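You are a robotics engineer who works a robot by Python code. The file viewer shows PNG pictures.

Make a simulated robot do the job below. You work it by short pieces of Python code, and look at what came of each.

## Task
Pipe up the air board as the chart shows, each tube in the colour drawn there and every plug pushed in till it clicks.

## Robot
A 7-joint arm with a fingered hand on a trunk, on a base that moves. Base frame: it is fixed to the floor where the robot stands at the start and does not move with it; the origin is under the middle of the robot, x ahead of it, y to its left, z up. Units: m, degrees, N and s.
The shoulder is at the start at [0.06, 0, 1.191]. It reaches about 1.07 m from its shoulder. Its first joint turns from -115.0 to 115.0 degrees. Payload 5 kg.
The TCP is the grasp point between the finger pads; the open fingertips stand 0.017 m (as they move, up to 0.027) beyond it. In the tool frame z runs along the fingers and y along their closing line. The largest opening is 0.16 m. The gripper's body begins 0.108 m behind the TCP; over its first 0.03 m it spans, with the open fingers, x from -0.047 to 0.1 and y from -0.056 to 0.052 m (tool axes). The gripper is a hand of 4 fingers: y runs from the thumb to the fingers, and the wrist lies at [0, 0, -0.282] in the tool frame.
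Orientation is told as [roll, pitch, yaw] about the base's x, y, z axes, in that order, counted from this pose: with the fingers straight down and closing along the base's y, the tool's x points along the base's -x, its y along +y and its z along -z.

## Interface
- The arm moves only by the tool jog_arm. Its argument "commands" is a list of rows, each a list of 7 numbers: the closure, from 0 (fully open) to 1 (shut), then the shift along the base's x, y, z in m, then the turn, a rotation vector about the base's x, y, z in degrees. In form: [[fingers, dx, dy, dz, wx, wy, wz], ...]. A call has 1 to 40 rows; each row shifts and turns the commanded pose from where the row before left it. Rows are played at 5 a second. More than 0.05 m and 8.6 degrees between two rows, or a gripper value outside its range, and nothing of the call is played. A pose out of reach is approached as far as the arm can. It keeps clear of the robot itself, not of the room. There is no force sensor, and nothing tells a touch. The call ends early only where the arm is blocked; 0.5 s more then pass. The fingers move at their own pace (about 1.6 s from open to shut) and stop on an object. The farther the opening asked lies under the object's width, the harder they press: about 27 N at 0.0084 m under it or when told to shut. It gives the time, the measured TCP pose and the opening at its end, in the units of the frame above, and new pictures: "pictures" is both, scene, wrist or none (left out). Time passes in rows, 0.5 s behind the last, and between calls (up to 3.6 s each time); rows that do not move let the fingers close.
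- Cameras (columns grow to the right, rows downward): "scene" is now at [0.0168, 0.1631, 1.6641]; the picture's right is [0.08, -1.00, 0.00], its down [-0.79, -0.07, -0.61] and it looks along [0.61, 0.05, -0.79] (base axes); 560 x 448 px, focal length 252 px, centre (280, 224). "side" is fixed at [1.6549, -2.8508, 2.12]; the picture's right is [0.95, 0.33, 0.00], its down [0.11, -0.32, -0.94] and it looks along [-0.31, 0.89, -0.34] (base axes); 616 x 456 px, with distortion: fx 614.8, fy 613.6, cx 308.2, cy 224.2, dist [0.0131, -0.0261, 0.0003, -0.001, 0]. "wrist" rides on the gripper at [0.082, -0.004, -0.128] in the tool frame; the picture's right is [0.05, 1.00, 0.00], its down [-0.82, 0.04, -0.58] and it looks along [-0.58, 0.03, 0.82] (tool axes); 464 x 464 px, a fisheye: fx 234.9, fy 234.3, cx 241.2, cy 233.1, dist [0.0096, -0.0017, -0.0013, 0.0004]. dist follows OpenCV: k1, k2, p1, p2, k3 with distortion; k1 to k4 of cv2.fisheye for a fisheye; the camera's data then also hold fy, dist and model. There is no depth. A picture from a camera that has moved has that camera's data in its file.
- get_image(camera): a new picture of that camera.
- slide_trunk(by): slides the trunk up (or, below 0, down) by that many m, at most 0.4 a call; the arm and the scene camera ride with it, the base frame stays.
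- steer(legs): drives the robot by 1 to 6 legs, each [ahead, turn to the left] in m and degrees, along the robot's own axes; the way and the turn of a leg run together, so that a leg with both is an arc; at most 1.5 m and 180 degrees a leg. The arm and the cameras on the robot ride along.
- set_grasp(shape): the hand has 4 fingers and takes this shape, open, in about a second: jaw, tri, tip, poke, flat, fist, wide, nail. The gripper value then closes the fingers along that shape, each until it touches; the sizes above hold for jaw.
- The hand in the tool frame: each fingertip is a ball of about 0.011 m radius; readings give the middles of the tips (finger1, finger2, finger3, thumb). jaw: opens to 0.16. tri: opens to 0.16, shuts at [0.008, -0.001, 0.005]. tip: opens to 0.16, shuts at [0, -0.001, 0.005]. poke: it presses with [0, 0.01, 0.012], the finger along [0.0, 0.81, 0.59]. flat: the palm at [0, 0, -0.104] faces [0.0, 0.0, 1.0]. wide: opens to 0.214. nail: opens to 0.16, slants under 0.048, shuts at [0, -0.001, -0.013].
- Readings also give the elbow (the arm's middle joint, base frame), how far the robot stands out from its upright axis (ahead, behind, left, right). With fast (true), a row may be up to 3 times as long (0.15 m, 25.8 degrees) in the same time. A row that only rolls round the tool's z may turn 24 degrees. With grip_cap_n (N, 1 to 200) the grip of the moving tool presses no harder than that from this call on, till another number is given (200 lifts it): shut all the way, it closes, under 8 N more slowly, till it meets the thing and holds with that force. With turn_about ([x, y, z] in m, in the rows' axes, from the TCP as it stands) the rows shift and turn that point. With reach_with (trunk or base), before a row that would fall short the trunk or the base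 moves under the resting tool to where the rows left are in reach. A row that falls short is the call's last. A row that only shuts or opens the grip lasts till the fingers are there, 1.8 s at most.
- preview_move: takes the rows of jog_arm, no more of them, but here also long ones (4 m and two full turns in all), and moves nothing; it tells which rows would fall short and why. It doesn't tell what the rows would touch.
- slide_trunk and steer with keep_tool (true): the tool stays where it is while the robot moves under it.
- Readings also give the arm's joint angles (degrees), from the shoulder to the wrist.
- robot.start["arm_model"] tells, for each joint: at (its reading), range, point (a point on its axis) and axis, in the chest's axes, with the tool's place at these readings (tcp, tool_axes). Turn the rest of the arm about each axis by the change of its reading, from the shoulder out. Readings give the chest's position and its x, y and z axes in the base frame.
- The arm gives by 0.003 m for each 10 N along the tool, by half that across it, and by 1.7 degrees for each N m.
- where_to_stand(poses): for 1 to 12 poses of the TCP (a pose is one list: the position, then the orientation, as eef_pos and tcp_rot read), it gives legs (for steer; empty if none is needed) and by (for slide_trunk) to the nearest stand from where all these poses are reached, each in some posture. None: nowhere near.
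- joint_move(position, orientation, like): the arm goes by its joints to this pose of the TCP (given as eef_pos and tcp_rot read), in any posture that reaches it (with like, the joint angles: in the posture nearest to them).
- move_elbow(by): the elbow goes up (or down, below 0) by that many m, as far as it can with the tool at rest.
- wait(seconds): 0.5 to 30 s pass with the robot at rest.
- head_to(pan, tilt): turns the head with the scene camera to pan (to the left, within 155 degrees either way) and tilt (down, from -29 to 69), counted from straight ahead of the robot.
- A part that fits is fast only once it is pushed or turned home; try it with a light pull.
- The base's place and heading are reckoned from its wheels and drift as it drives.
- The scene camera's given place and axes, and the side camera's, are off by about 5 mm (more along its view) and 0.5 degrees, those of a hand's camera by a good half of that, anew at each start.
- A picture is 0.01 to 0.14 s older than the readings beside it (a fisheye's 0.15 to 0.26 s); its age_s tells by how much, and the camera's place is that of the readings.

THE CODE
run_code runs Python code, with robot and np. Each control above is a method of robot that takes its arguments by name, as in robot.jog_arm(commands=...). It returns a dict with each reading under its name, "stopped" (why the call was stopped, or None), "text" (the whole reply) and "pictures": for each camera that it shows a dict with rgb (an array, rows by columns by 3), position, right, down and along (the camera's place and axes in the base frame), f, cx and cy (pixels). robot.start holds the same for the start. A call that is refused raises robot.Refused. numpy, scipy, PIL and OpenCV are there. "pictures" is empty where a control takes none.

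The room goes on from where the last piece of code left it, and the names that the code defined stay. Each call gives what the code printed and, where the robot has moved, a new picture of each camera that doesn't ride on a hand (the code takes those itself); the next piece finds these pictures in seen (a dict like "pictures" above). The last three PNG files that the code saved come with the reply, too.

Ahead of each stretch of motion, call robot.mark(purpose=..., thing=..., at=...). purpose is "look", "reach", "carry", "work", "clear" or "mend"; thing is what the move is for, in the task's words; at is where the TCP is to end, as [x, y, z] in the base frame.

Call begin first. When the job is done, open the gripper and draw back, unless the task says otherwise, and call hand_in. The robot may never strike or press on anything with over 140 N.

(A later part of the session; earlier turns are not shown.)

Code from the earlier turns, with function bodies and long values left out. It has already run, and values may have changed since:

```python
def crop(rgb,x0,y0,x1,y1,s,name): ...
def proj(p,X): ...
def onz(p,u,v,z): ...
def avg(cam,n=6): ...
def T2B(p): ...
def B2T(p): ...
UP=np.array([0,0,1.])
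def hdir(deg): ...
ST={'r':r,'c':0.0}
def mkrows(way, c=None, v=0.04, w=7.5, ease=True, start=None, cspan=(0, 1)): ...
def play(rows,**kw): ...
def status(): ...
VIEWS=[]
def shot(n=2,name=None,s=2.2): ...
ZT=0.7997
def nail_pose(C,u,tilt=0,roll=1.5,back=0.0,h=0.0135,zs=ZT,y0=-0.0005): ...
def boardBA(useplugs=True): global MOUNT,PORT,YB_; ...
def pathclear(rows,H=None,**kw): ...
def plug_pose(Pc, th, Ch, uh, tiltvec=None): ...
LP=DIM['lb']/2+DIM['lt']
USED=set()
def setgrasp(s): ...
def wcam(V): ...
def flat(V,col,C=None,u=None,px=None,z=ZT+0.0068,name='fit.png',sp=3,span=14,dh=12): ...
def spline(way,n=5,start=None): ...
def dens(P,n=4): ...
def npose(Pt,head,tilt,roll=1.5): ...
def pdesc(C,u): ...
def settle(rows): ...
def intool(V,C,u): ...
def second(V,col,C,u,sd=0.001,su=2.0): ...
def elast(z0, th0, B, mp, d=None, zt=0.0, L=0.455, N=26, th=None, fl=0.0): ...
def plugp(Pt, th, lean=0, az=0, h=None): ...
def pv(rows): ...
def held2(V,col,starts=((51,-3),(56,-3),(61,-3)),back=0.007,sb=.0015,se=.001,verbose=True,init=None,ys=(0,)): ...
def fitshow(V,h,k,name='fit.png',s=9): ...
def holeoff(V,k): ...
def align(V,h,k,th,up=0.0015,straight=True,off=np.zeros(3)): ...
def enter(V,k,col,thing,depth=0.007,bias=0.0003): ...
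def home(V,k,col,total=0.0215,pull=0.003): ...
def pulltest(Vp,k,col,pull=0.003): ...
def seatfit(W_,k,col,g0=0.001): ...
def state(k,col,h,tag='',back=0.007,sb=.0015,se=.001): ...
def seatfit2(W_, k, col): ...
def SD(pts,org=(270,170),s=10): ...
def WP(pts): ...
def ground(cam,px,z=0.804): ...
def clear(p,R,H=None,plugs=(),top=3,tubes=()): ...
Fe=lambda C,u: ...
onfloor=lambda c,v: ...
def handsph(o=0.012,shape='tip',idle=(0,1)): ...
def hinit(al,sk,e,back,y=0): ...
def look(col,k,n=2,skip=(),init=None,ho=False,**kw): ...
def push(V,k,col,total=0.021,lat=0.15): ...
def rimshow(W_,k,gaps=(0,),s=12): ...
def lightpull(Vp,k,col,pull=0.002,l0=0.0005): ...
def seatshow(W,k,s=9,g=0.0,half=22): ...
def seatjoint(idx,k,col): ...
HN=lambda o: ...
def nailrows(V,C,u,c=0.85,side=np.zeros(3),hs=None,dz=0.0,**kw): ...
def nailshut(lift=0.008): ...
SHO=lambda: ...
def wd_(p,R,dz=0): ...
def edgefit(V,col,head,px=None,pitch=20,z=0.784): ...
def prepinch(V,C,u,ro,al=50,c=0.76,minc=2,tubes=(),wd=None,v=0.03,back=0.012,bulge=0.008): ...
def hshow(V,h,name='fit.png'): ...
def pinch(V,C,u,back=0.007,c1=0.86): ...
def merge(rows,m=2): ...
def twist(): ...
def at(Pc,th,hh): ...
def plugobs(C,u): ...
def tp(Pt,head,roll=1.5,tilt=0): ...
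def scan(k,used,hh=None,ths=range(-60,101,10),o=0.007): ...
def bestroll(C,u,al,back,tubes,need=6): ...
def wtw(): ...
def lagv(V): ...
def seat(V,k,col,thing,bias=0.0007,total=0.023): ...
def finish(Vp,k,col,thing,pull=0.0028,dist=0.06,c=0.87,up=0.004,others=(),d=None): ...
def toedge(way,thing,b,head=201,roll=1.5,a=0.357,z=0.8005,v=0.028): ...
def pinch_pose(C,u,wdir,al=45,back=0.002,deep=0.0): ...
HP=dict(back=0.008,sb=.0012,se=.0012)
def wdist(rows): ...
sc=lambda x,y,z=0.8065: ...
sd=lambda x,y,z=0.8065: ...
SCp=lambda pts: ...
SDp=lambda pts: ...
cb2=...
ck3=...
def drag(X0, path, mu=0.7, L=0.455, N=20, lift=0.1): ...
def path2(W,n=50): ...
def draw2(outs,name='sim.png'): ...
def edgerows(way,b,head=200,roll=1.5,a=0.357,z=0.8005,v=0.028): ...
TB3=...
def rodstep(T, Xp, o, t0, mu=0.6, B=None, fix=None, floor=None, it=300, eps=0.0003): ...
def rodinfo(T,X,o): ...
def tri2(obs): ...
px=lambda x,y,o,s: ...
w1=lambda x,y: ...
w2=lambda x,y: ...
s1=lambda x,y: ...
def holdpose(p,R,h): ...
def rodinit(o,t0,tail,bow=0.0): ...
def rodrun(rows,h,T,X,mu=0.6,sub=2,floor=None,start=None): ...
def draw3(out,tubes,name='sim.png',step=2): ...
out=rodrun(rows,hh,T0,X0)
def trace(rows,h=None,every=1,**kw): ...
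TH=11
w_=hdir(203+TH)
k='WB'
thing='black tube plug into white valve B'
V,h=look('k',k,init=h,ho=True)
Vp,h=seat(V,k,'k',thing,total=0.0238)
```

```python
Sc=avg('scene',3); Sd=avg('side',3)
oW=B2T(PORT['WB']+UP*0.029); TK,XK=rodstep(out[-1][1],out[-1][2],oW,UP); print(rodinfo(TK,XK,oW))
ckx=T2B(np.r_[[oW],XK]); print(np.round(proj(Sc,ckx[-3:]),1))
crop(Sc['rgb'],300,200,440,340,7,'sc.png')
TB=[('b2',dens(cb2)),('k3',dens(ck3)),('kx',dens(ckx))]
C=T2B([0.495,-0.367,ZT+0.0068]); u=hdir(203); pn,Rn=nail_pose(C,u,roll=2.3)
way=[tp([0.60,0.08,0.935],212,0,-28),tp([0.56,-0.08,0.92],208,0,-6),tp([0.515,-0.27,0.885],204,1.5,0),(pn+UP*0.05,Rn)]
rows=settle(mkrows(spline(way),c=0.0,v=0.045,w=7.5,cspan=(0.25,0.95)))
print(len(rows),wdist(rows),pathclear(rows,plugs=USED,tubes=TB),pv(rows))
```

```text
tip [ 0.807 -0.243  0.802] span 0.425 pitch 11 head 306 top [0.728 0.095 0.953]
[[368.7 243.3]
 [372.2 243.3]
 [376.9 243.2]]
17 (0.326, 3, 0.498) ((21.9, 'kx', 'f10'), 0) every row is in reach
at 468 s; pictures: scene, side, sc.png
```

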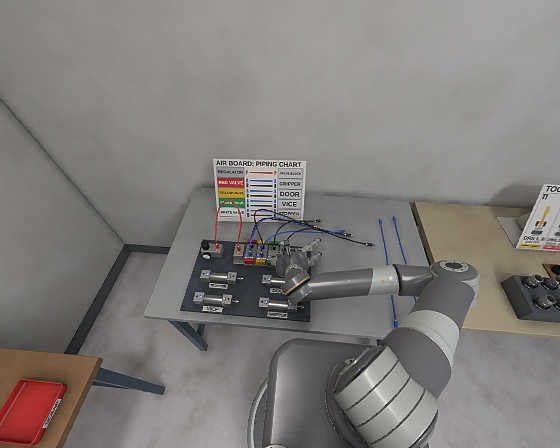

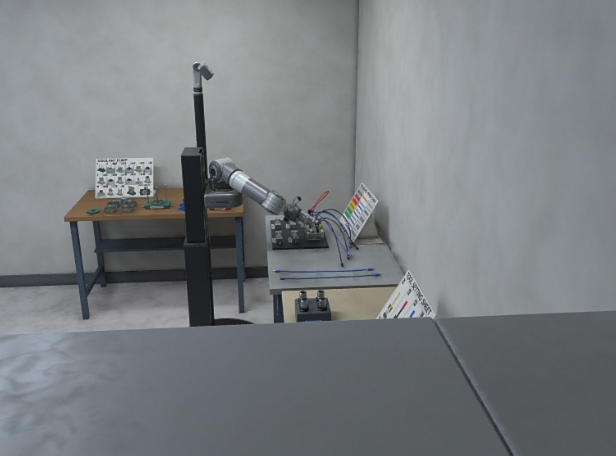

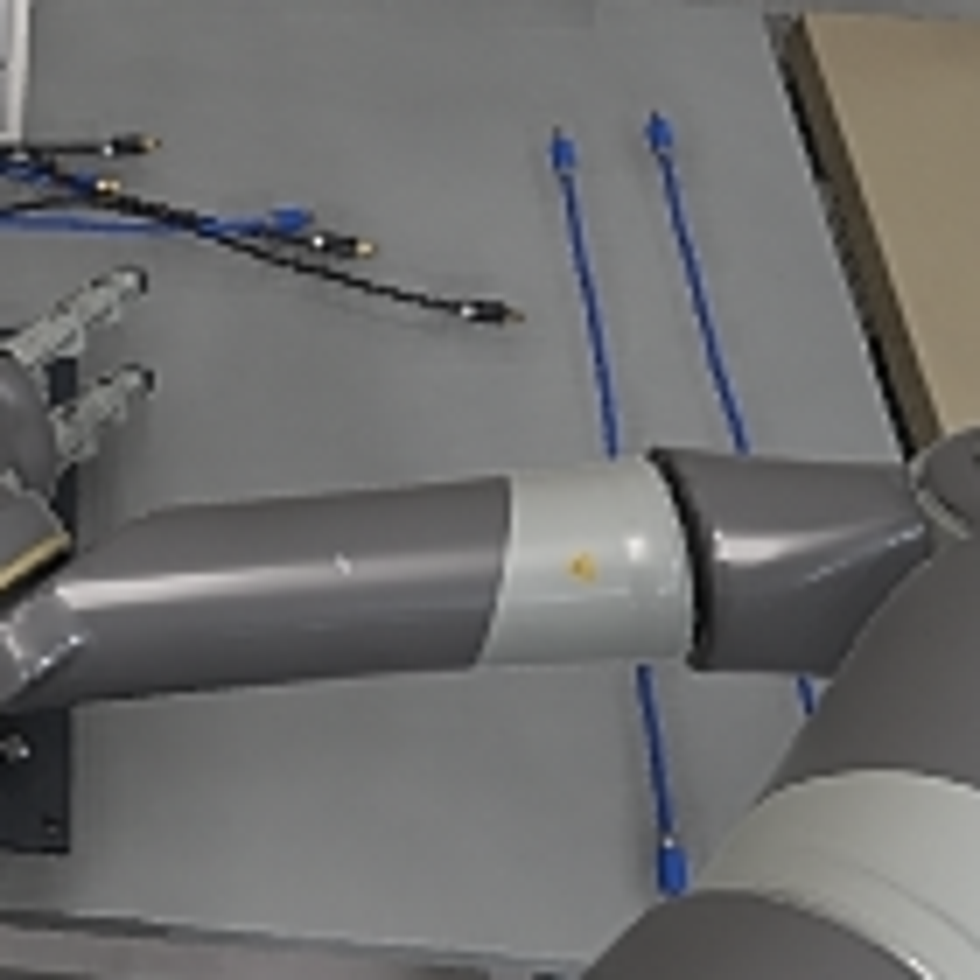

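```python
robot.mark(purpose='reach',thing='plug of a blue tube',at=[float(x) for x in pn])
play(rows); setgrasp('nail'); status(); V=shot(3,'w.png')
C,u=flat(V,'b',C,u)
pn,Rn=nail_pose(C,u,roll=2.3); print(clear(pn,Rn,HN(0.024),tubes=TB3[:1],top=4))
```

```text
t 473.1 tcp [ 0.5995 -0.1457  0.8488] T [ 0.4949 -0.3684  0.8488] rot [2.4, 0.1, -157.1] open 0.1589 | meas-cmd mm [ 0.1 -0.3 -1.4] deg [-0.05 -0.13 -0.1 ] q [102.1, 91.3, 67.0, 112.9, 100.7, -82.8, -52.3]
flat: T [ 0.4794 -0.3647  0.8065] head 203.6 pitch -1.9 score 26 rms 0.36 n 87
[(0.5, 'table', 'th0'), (6.6, 'bench', 'f10'), (26.0, 'b3', 'th1'), (334.4, 'plate', 'th2')]
at 473 s; pictures: scene, side, w.png, fit.png
```

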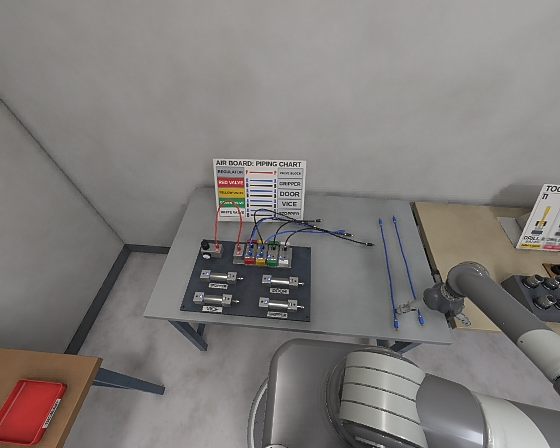

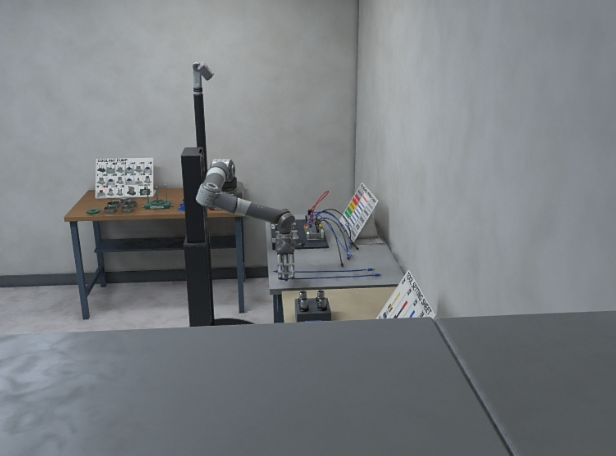

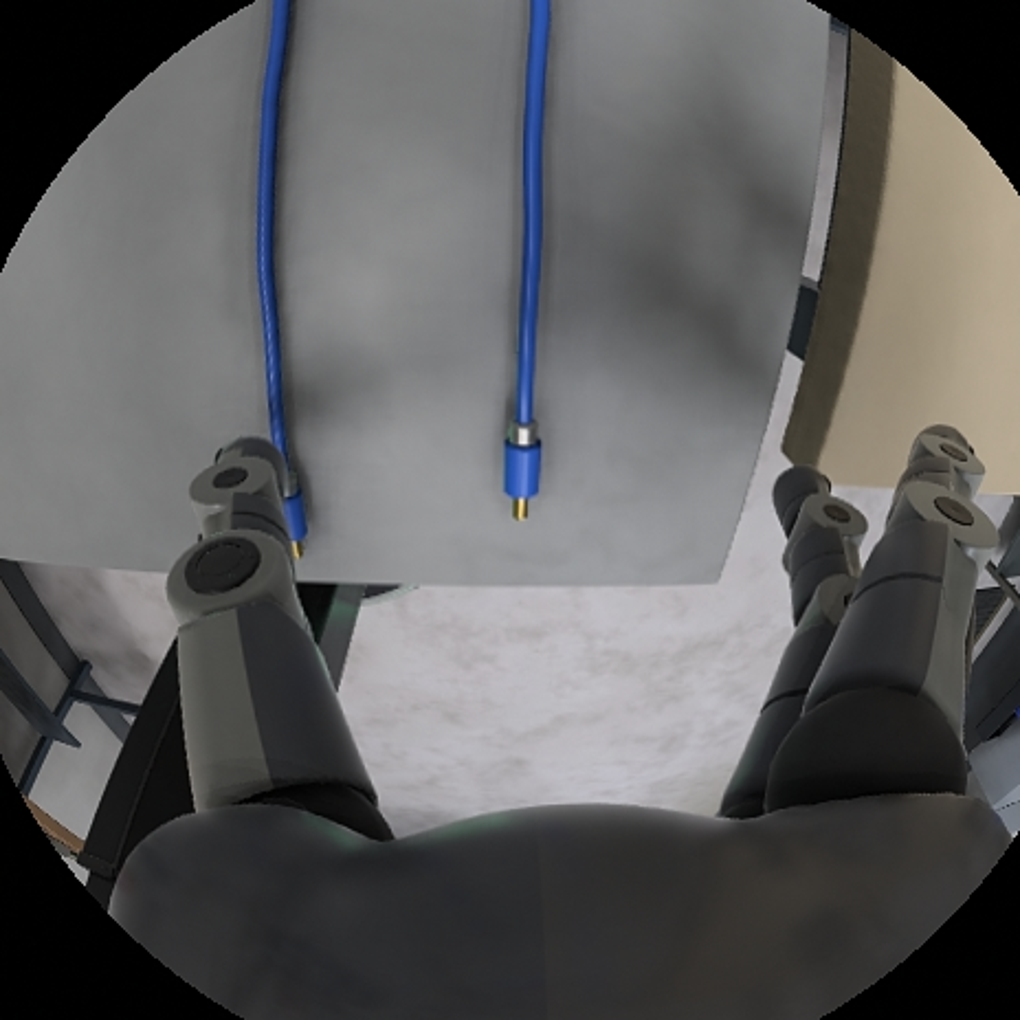

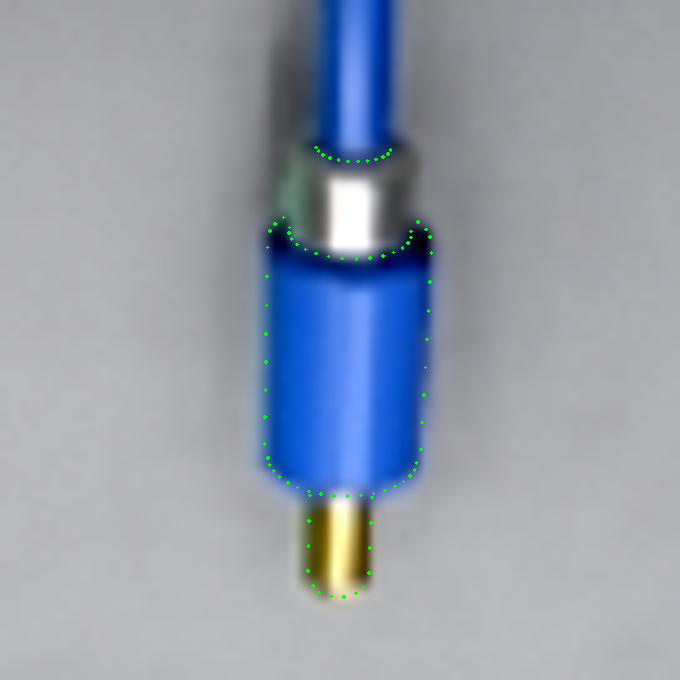

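```python
cam=wcam(V)
print([np.round(B2T(onz(cam,*WP([q])[0],z)),3) for q,z in (((720,583),ZT),((800,290),ZT),((822,468),0.805),((893,60),0.805),((822,468),0.83),((893,60),0.83))])
print(B2T(pn+Rn@[0.03,0.124,-0.014]),B2T(pn+Rn@[-0.03,0.124,-0.014]))
# bench top edge from two views
Vk=[v for v in VIEWS if abs(B2T(v['eef'][0])[0]-0.8125)<.002 and abs(v['eef'][0][2]-0.8496)<.002][0]; ck=wcam(Vk)
X,e=tri2([(cam,np.array(WP([(822,468)])[0])),(ck,np.array(WP([(88,696)])[0]))]); print(B2T(X),e)
X,e=tri2([(cam,np.array(WP([(822,468)])[0])),(ck,np.array(WP([(92,668)])[0]))]); print(B2T(X),e)
```

```text
[array([ 0.411, -0.467,  0.8  ]), array([ 0.557, -0.465,  0.8  ]), array([ 0.483, -0.497,  0.805]), array([ 0.659, -0.49 ,  0.805]), array([ 0.497, -0.476,  0.83 ]), array([ 0.647, -0.47 ,  0.83 ])]
[ 0.5107 -0.4888  0.8192] [ 0.4507 -0.4894  0.8192]
[ 0.4977 -0.4827  0.829 ] [[5.7, -0.9], [-1.7, -2.8]]
[ 0.4822 -0.4943  0.8037] [[-2.8, 0.2], [0.8, 1.5]]
at 473 s; pictures: none, as the robot has not moved
```

```python
rows=nailrows(V,C,u,hs=0.04,roll=2.5)
print(len(rows),pv(rows))
play(rows); status(); V=shot(2,'w.png'); C,u=flat(V,'b',C,u,span=5,dh=6); intool(V,C,u); print(np.round(V['tips'],4))
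```

```text
10 every row is in reach
t 475.6 tcp [ 0.582  -0.1484  0.7993] T [ 0.4777 -0.364   0.7993] rot [2.7, 0.1, -156.1] open 0.0283 | meas-cmd mm [-2.2  1.2 -0.9] deg [-0.1  -0.31  0.29] q [101.9, 93.5, 60.8, 111.4, 93.8, -76.7, -54.2]
flat: T [ 0.4802 -0.3645  0.8066] head 203.3 pitch -0.5 score 53 rms 0.37 n 87
in tool: alpha 90.8 skew -0.5 | e -12.5 back -0.6 y 0.7
[[ 0.0302  0.125  -0.0146]
 [ 0.0002  0.0231 -0.0124]
 [-0.0293  0.1243 -0.015 ]
 [ 0.0006 -0.0284 -0.0144]]
at 476 s; pictures: scene, side, w.png, fit.png
```

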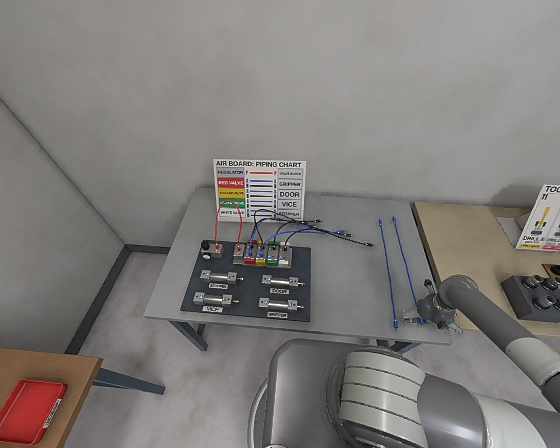

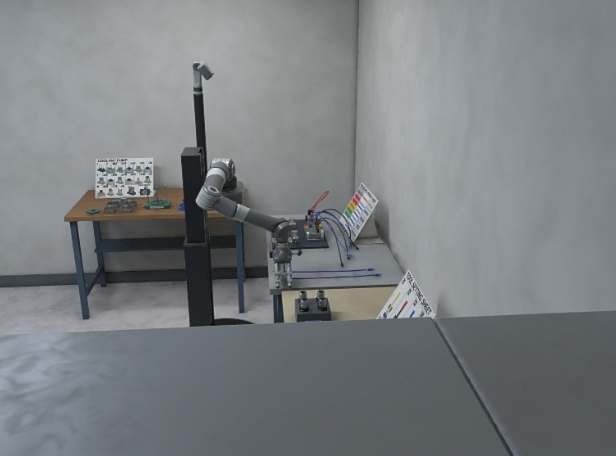

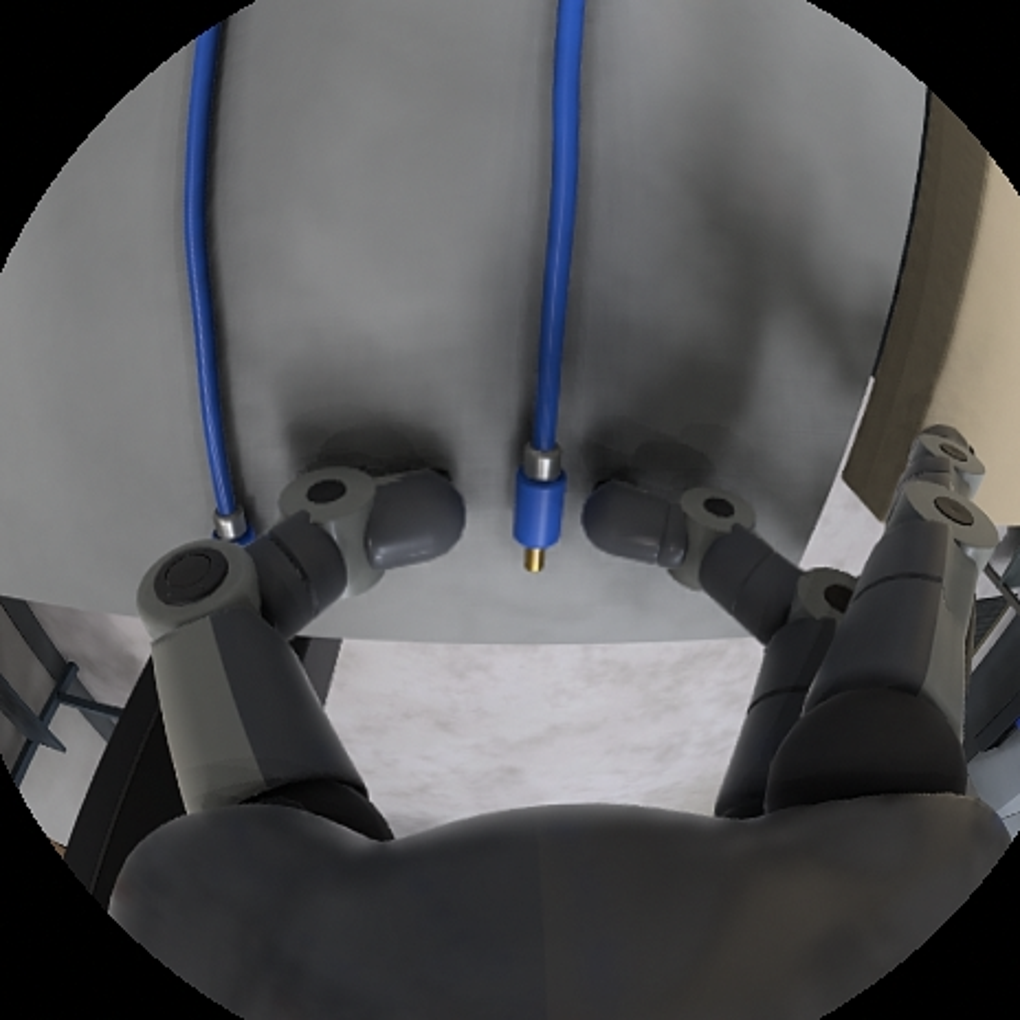

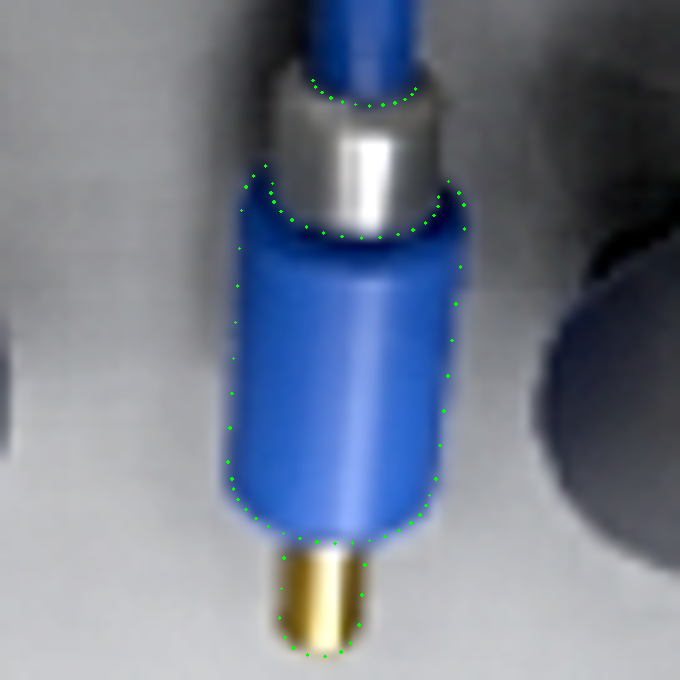

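```python
nailshut(0.016); print(np.round(ST['r']['fingertips'],4))
if ST['r']['opening']>0.005:
    V=toedge([npose([0.45,-0.364,0.826],203,0,2.5),npose([0.385,-0.365,0.822],202,0,2)],'blue tube plug',-0.366,head=201)
```

```text
shut 0.0069
t 478.1 tcp [ 0.5834 -0.1501  0.8152] T [ 0.4784 -0.3661  0.8152] rot [2.6, 0.1, -156.3] open 0.0049 | meas-cmd mm [-0.8 -0.5 -1. ] deg [-0.01 -0.27  0.09] q [102.1, 91.4, 61.6, 112.8, 95.5, -76.9, -53.9]
[[ 0.0296  0.1001  0.002 ]
 [ 0.      0.0107 -0.0122]
 [-0.03    0.1006  0.0016]
 [ 0.0005 -0.0174 -0.014 ]]
at 478 s; pictures: scene, side
```

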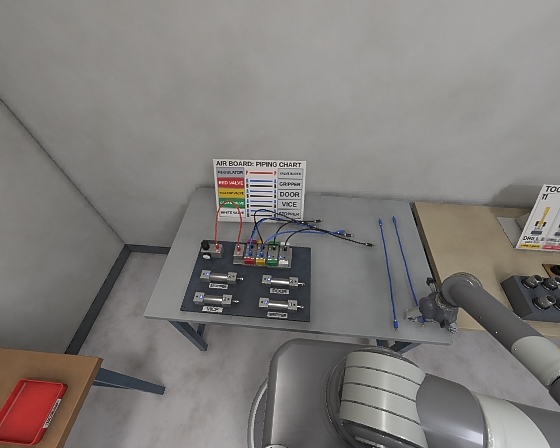

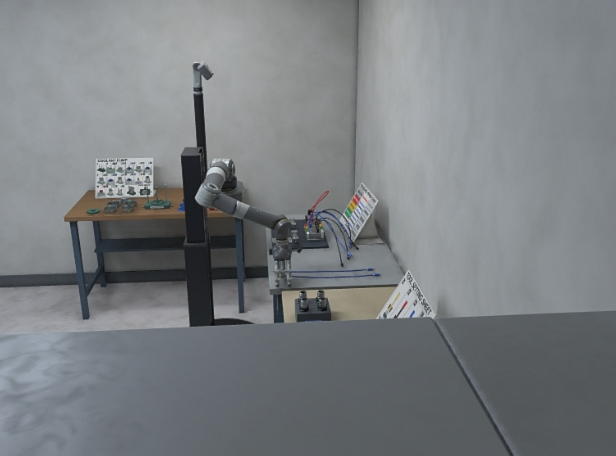

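```python
V=toedge([npose([0.45,-0.365,0.823],203,0,2.5),npose([0.385,-0.365,0.821],202,0,2)],'blue tube plug',-0.366,head=201)
```

```text
((1.1, 'table', 'f10'), 4) every row is in reach 7
t 479.8 tcp [ 0.4722 -0.1987  0.7992] T [ 0.357  -0.3674  0.7992] rot [1.6, 0.2, -158.8] open 0.0049 | meas-cmd mm [ 0.3 -0.5 -1.3] deg [-0.02 -0.22  0.2 ] q [100.6, 70.1, 37.9, 122.3, 87.5, -42.2, -57.8]
at 481 s; pictures: scene, side, w0.png, w.png
```

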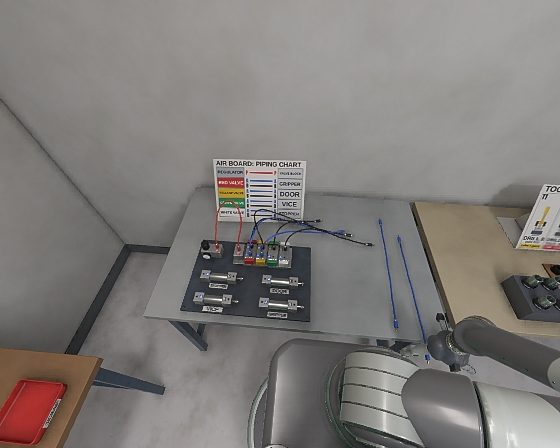

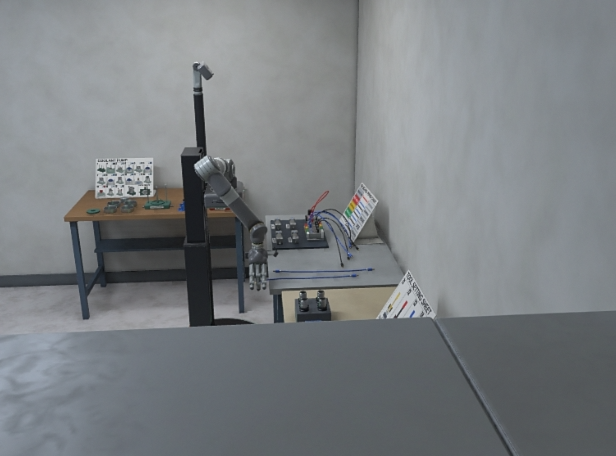

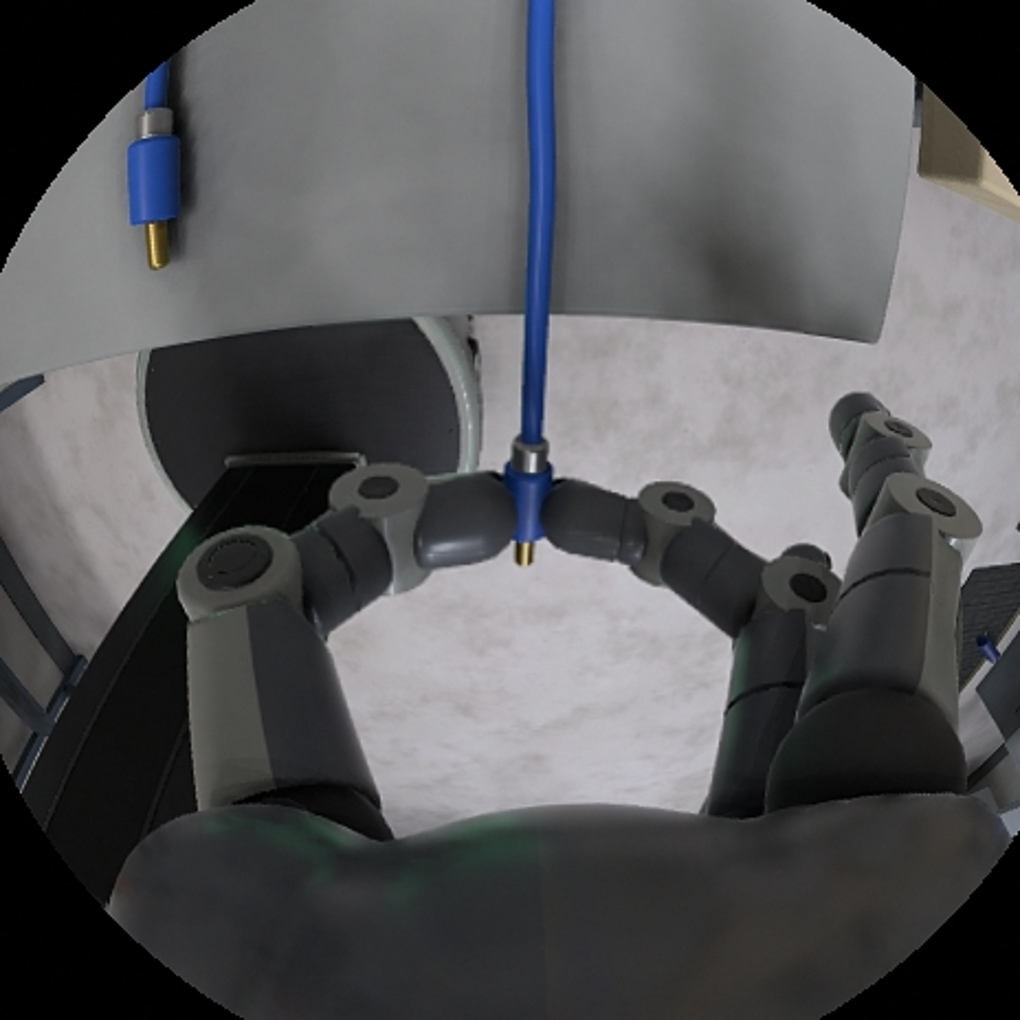

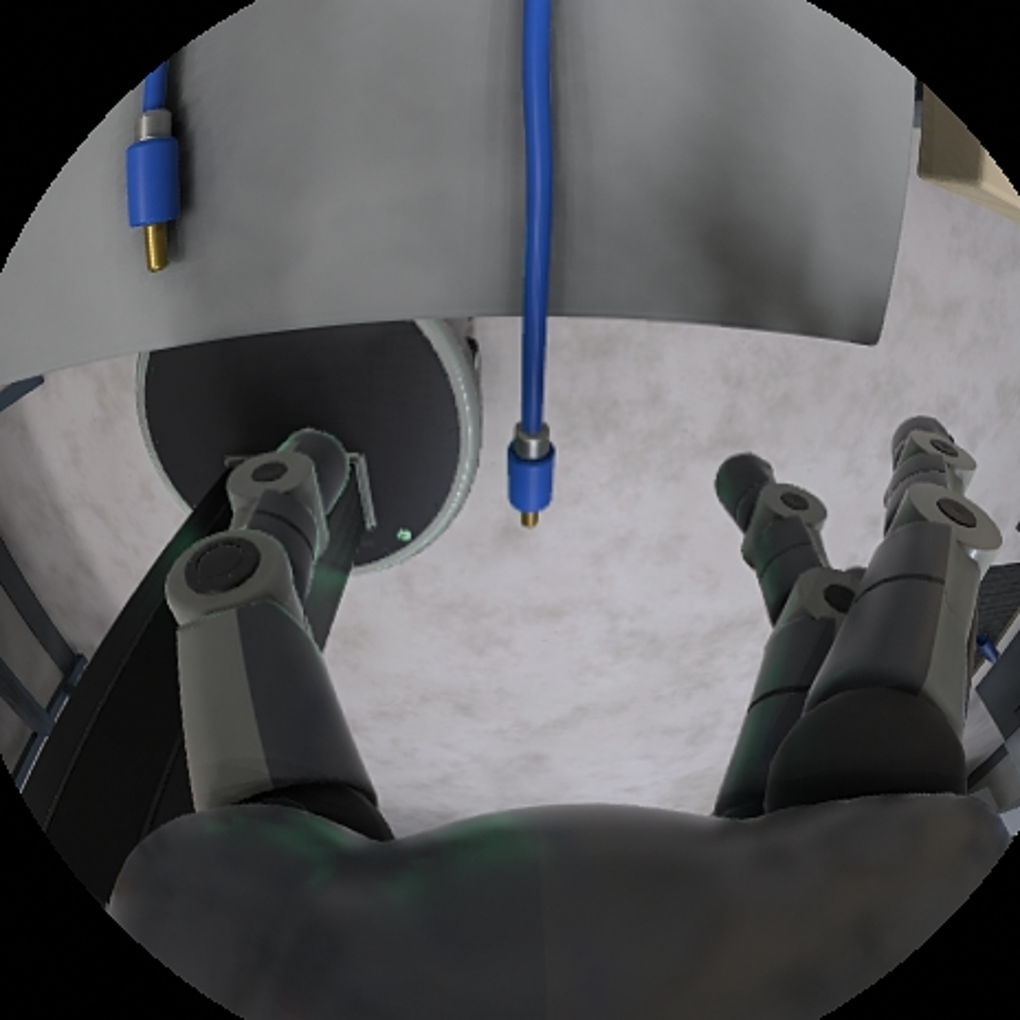

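```python
V=shot(3,'w.png')
C,u=edgefit(V,'b',201,px=(531,478),pitch=16,z=0.79)
TBb=[TB3[0]]
ro=bestroll(C,u,49,0.007,TBb)
for th in (0,10,20,30,40):
    p,R=plug_pose(PORT['GA']+UP*(LP-0.0135),th,*hinit(53,-4,.5,8,-2)); print(th,clear(p,R,handsph(0.007),plugs=USED,top=4))
V1=prepinch(V,C,u,ro,al=49,tubes=TBb,back=0.007,minc=0.5)
if V1 is not None: C1,u1=second(V1,'b',C,u)
```

```text
air: T [ 0.3598 -0.3634  0.792 ] head 203.8 pitch 14.6 score 54 rms 0.39 n 83 [0.8 0.4 1.4 0.3 0.8]
air2: T [ 0.3597 -0.3635  0.7921] head 203.9 pitch 16.0 cost 1659 n 1144 dist 0.1570
roll 16 [(6.7, 'table', 'f10'), (27.7, 'b3', 'thk2'), (73.2, 'bench', 'f1k1')]
0 [(2.3, 'valves', 'thn'), (8.6, 'plug YA', 'th0'), (9.7, 'fcaps', 'th0'), (20.1, 'plug GB', 'f2n')]
10 [(2.3, 'valves', 'thn'), (8.3, 'fcaps', 'th0'), (12.5, 'plug YA', 'th0'), (16.0, 'plug GB', 'f2n')]
20 [(2.3, 'valves', 'thn'), (7.1, 'fcaps', 'th0'), (12.2, 'plug GB', 'f2n'), (13.1, 'plug WB', 'f1k1')]
30 [(2.3, 'valves', 'thn'), (6.2, 'fcaps', 'th0'), (6.8, 'plug WB', 'f11'), (8.9, 'plug GB', 'f2n')]
40 [(2.3, 'valves', 'thn'), (2.4, 'plug WB', 'f11'), (5.5, 'fcaps', 'th0'), (6.2, 'rcaps', 'f30')]
at pinch [(6.7, 'table', 'f10'), (27.7, 'b3', 'thk2'), (73.2, 'bench', 'f1k1')]
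rows 8 clear ((8.2, 'table', 'f10'), 6) every row is in reach
t 482.8 tcp [ 0.4797 -0.1921  0.7992] T [ 0.3665 -0.3643  0.7992] rot [16.9, -23.6, -167.6] open 0.0485 | meas-cmd mm [-1.3 -0.6 -0.9] deg [-0.03 -0.14  0.2 ] q [70.9, 70.8, 29.0, 112.9, 108.6, -65.5, -35.5]
in tool: alpha 48.9 skew 0.1 | e 1.5 back 5.8 y -1.4
air: T [ 0.3594 -0.3636  0.7927] head 203.2 pitch 14.5 score 46 rms 0.43 n 75 [0.2 0.1 0.2 0.4 0.4]
air2: T [ 0.36   -0.3635  0.7931] head 204.0 pitch 15.2 cost 772 n 685 dist 0.1616
in tool: alpha 49.7 skew 0.4 | e 0.7 back 5.3 y -1.1
air2: T [ 0.3598 -0.3635  0.7929] head 203.9 pitch 15.3 cost 776 n 681 dist 0.1619
in tool: alpha 49.6 skew 0.3 | e 0.8 back 5.6 y -1.1
at 483 s; pictures: scene, side, w.png, fit.png
```

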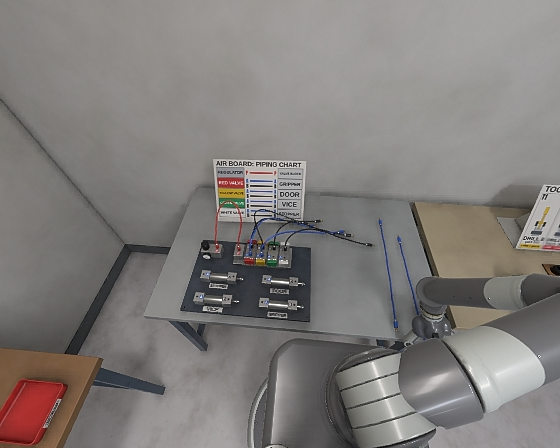

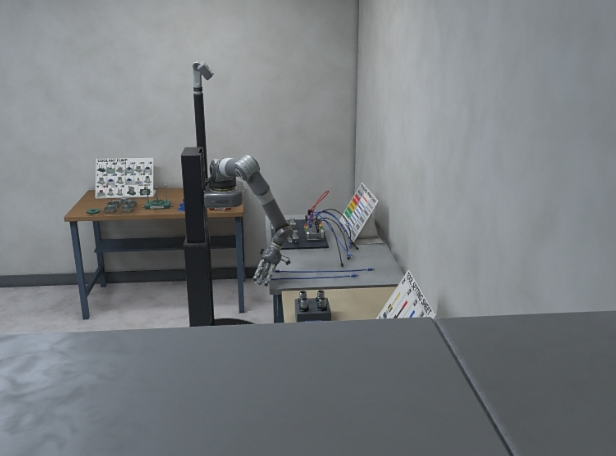

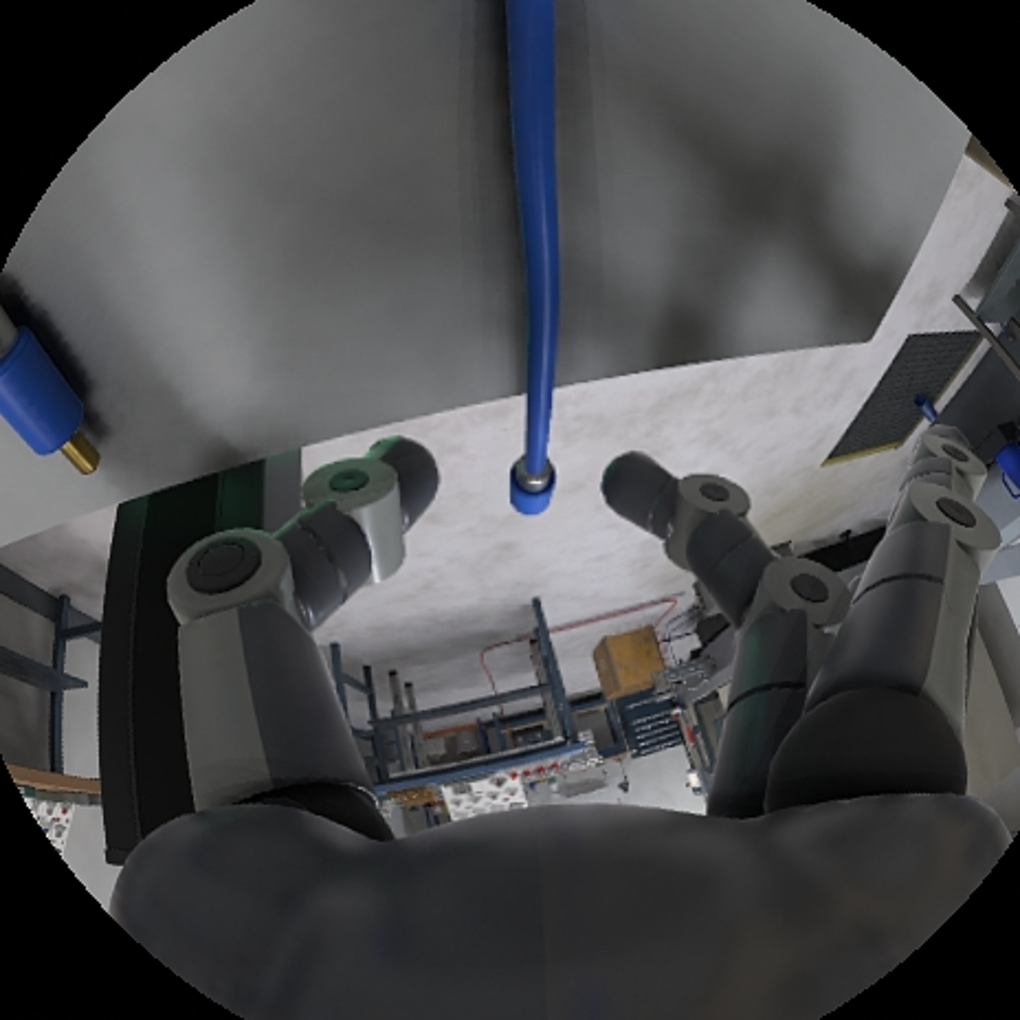

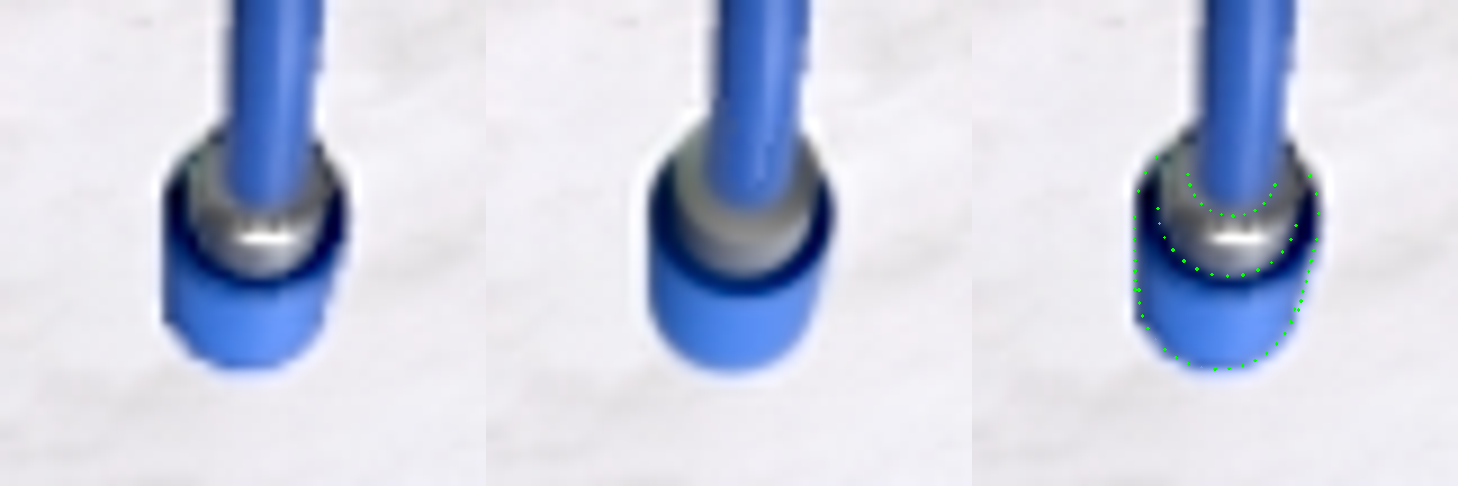

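```python
pinch(V1,C1,u1,back=0.007)
V=shot(3,'w.png'); h=held2(V,'b',init=hinit(49,-2,0,8,-1),**HP); hshow(V,h); print(np.round(V['tips'],4))
TH=12; hh=hinit(53,-4,0.5,8,-2); pw=B2T(PORT['GA'])
o,t0=holdpose(*ST['cmd'],h); T0,X0=rodinit(o,t0,np.array([0.88,-0.359,0.8])); print(rodinfo(T0,X0,o))
way=[plugp([0.41,-0.345,0.93],3,62,-2,hh),plugp([0.51,-0.28,1.10],6,42,-12,hh),plugp([0.62,-0.17,1.20],10,30,-50,hh),plugp([0.685,-0.08,1.165],TH,32,-84,hh),plugp([0.69,0.02,1.06],TH,30,-86,hh),plugp([0.66,0.145,0.965],TH,12,-86,hh),plugp([pw[0]-.007,pw[1]-.005,pw[2]+LP+0.030],TH,0,0,hh),plugp([pw[0]-.001,pw[1],pw[2]+LP+0.012],TH,0,0,hh)]
rows=settle(mkrows(spline(way),v=0.042,w=7)); print(len(rows),wdist(rows),pathclear(rows,H=handsph(0.008),plugs=USED,tubes=TB),pv(rows))
out=rodrun(rows,hh,T0,X0); draw3(out,TB+TBb)
for i in range(0,len(out),2): print(i,rodinfo(out[i][1],out[i][2],out[i][0]))
print(rodinfo(out[-1][1],out[-1][2],out[-1][0]))
```

```text
t 485.1 tcp [ 0.4801 -0.1906  0.7984] T [ 0.3675 -0.363   0.7984] rot [16.9, -23.6, -167.5] open 0.011 | meas-cmd mm [-2.1 -0.6 -1.1] deg [-0.03 -0.14  0.3 ] q [71.2, 71.1, 29.5, 112.9, 108.6, -66.2, -35.2]
pad distance 31.2
   alpha 50.6 skew -3.0 e 0.1 back 7.6 y -1.9 tip [-24.5  -4.   24.2] cost 547 449
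[[ 0.0305  0.1127 -0.005 ]
 [ 0.      0.0131  0.0065]
 [-0.0301  0.1109 -0.0027]
 [ 0.0002 -0.0179  0.003 ]]
tip [ 0.876 -0.361  0.808] span 0.497 pitch -3 head 23 top [ 0.876 -0.361  0.808]
29 (0.315, 22, 0.489) ((-1.7, 'kx', 'f10'), 27) would fall short: row 11, 12, 13 (row 11: joint 1, 5 at its end (1 is at the shoulder); short by 0.008 m and 1.0 degrees; another 
0 tip [ 0.88  -0.361  0.808] span 0.496 pitch -3 head 23 top [ 0.429 -0.364  0.82 ]
2 tip [ 0.887 -0.36   0.808] span 0.482 pitch -3 head 24 top [ 0.449 -0.356  0.887]
4 tip [ 0.887 -0.362  0.806] span 0.455 pitch 1 head 21 top [ 0.476 -0.345  0.962]
6 tip [ 0.886 -0.362  0.802] span 0.421 pitch 18 head 17 top [ 0.511 -0.326  1.037]
8 tip [ 0.867 -0.359  0.802] span 0.365 pitch 38 head 12 top [ 0.549 -0.301  1.107]
10 tip [ 0.813 -0.344  0.802] span 0.278 pitch 61 head 5 top [ 0.588 -0.271  1.17 ]
12 tip [ 0.715 -0.295  0.805] span 0.146 pitch 88 head 349 top [ 0.628 -0.235  1.22 ]
14 tip [ 0.718 -0.284  0.822] span 0.147 pitch 88 head 324 top [ 0.661 -0.192  1.234]
16 tip [ 0.706 -0.257  0.802] span 0.160 pitch 88 head 308 top [ 0.687 -0.138  1.208]
18 tip [ 0.706 -0.257  0.802] span 0.216 pitch 89 head 332 top [ 0.699 -0.1    1.162]
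20 tip [ 0.706 -0.258  0.802] span 0.272 pitch 66 head 235 top [ 0.707 -0.061  1.114]
22 tip [ 0.706 -0.258  0.802] span 0.336 pitch 36 head 262 top [0.7   0.009 1.067]
24 tip [ 0.706 -0.259  0.802] span 0.409 pitch 24 head 300 top [0.667 0.076 1.022]
26 tip [ 0.701 -0.209  0.802] span 0.423 pitch 18 head 298 top [0.67  0.149 0.983]
28 tip [ 0.701 -0.208  0.802] span 0.427 pitch 14 head 297 top [0.675 0.157 0.968]
tip [ 0.701 -0.208  0.802] span 0.427 pitch 14 head 297 top [0.675 0.157 0.968]
at 485 s; pictures: scene, side, w.png, fit.png, sim.png
```

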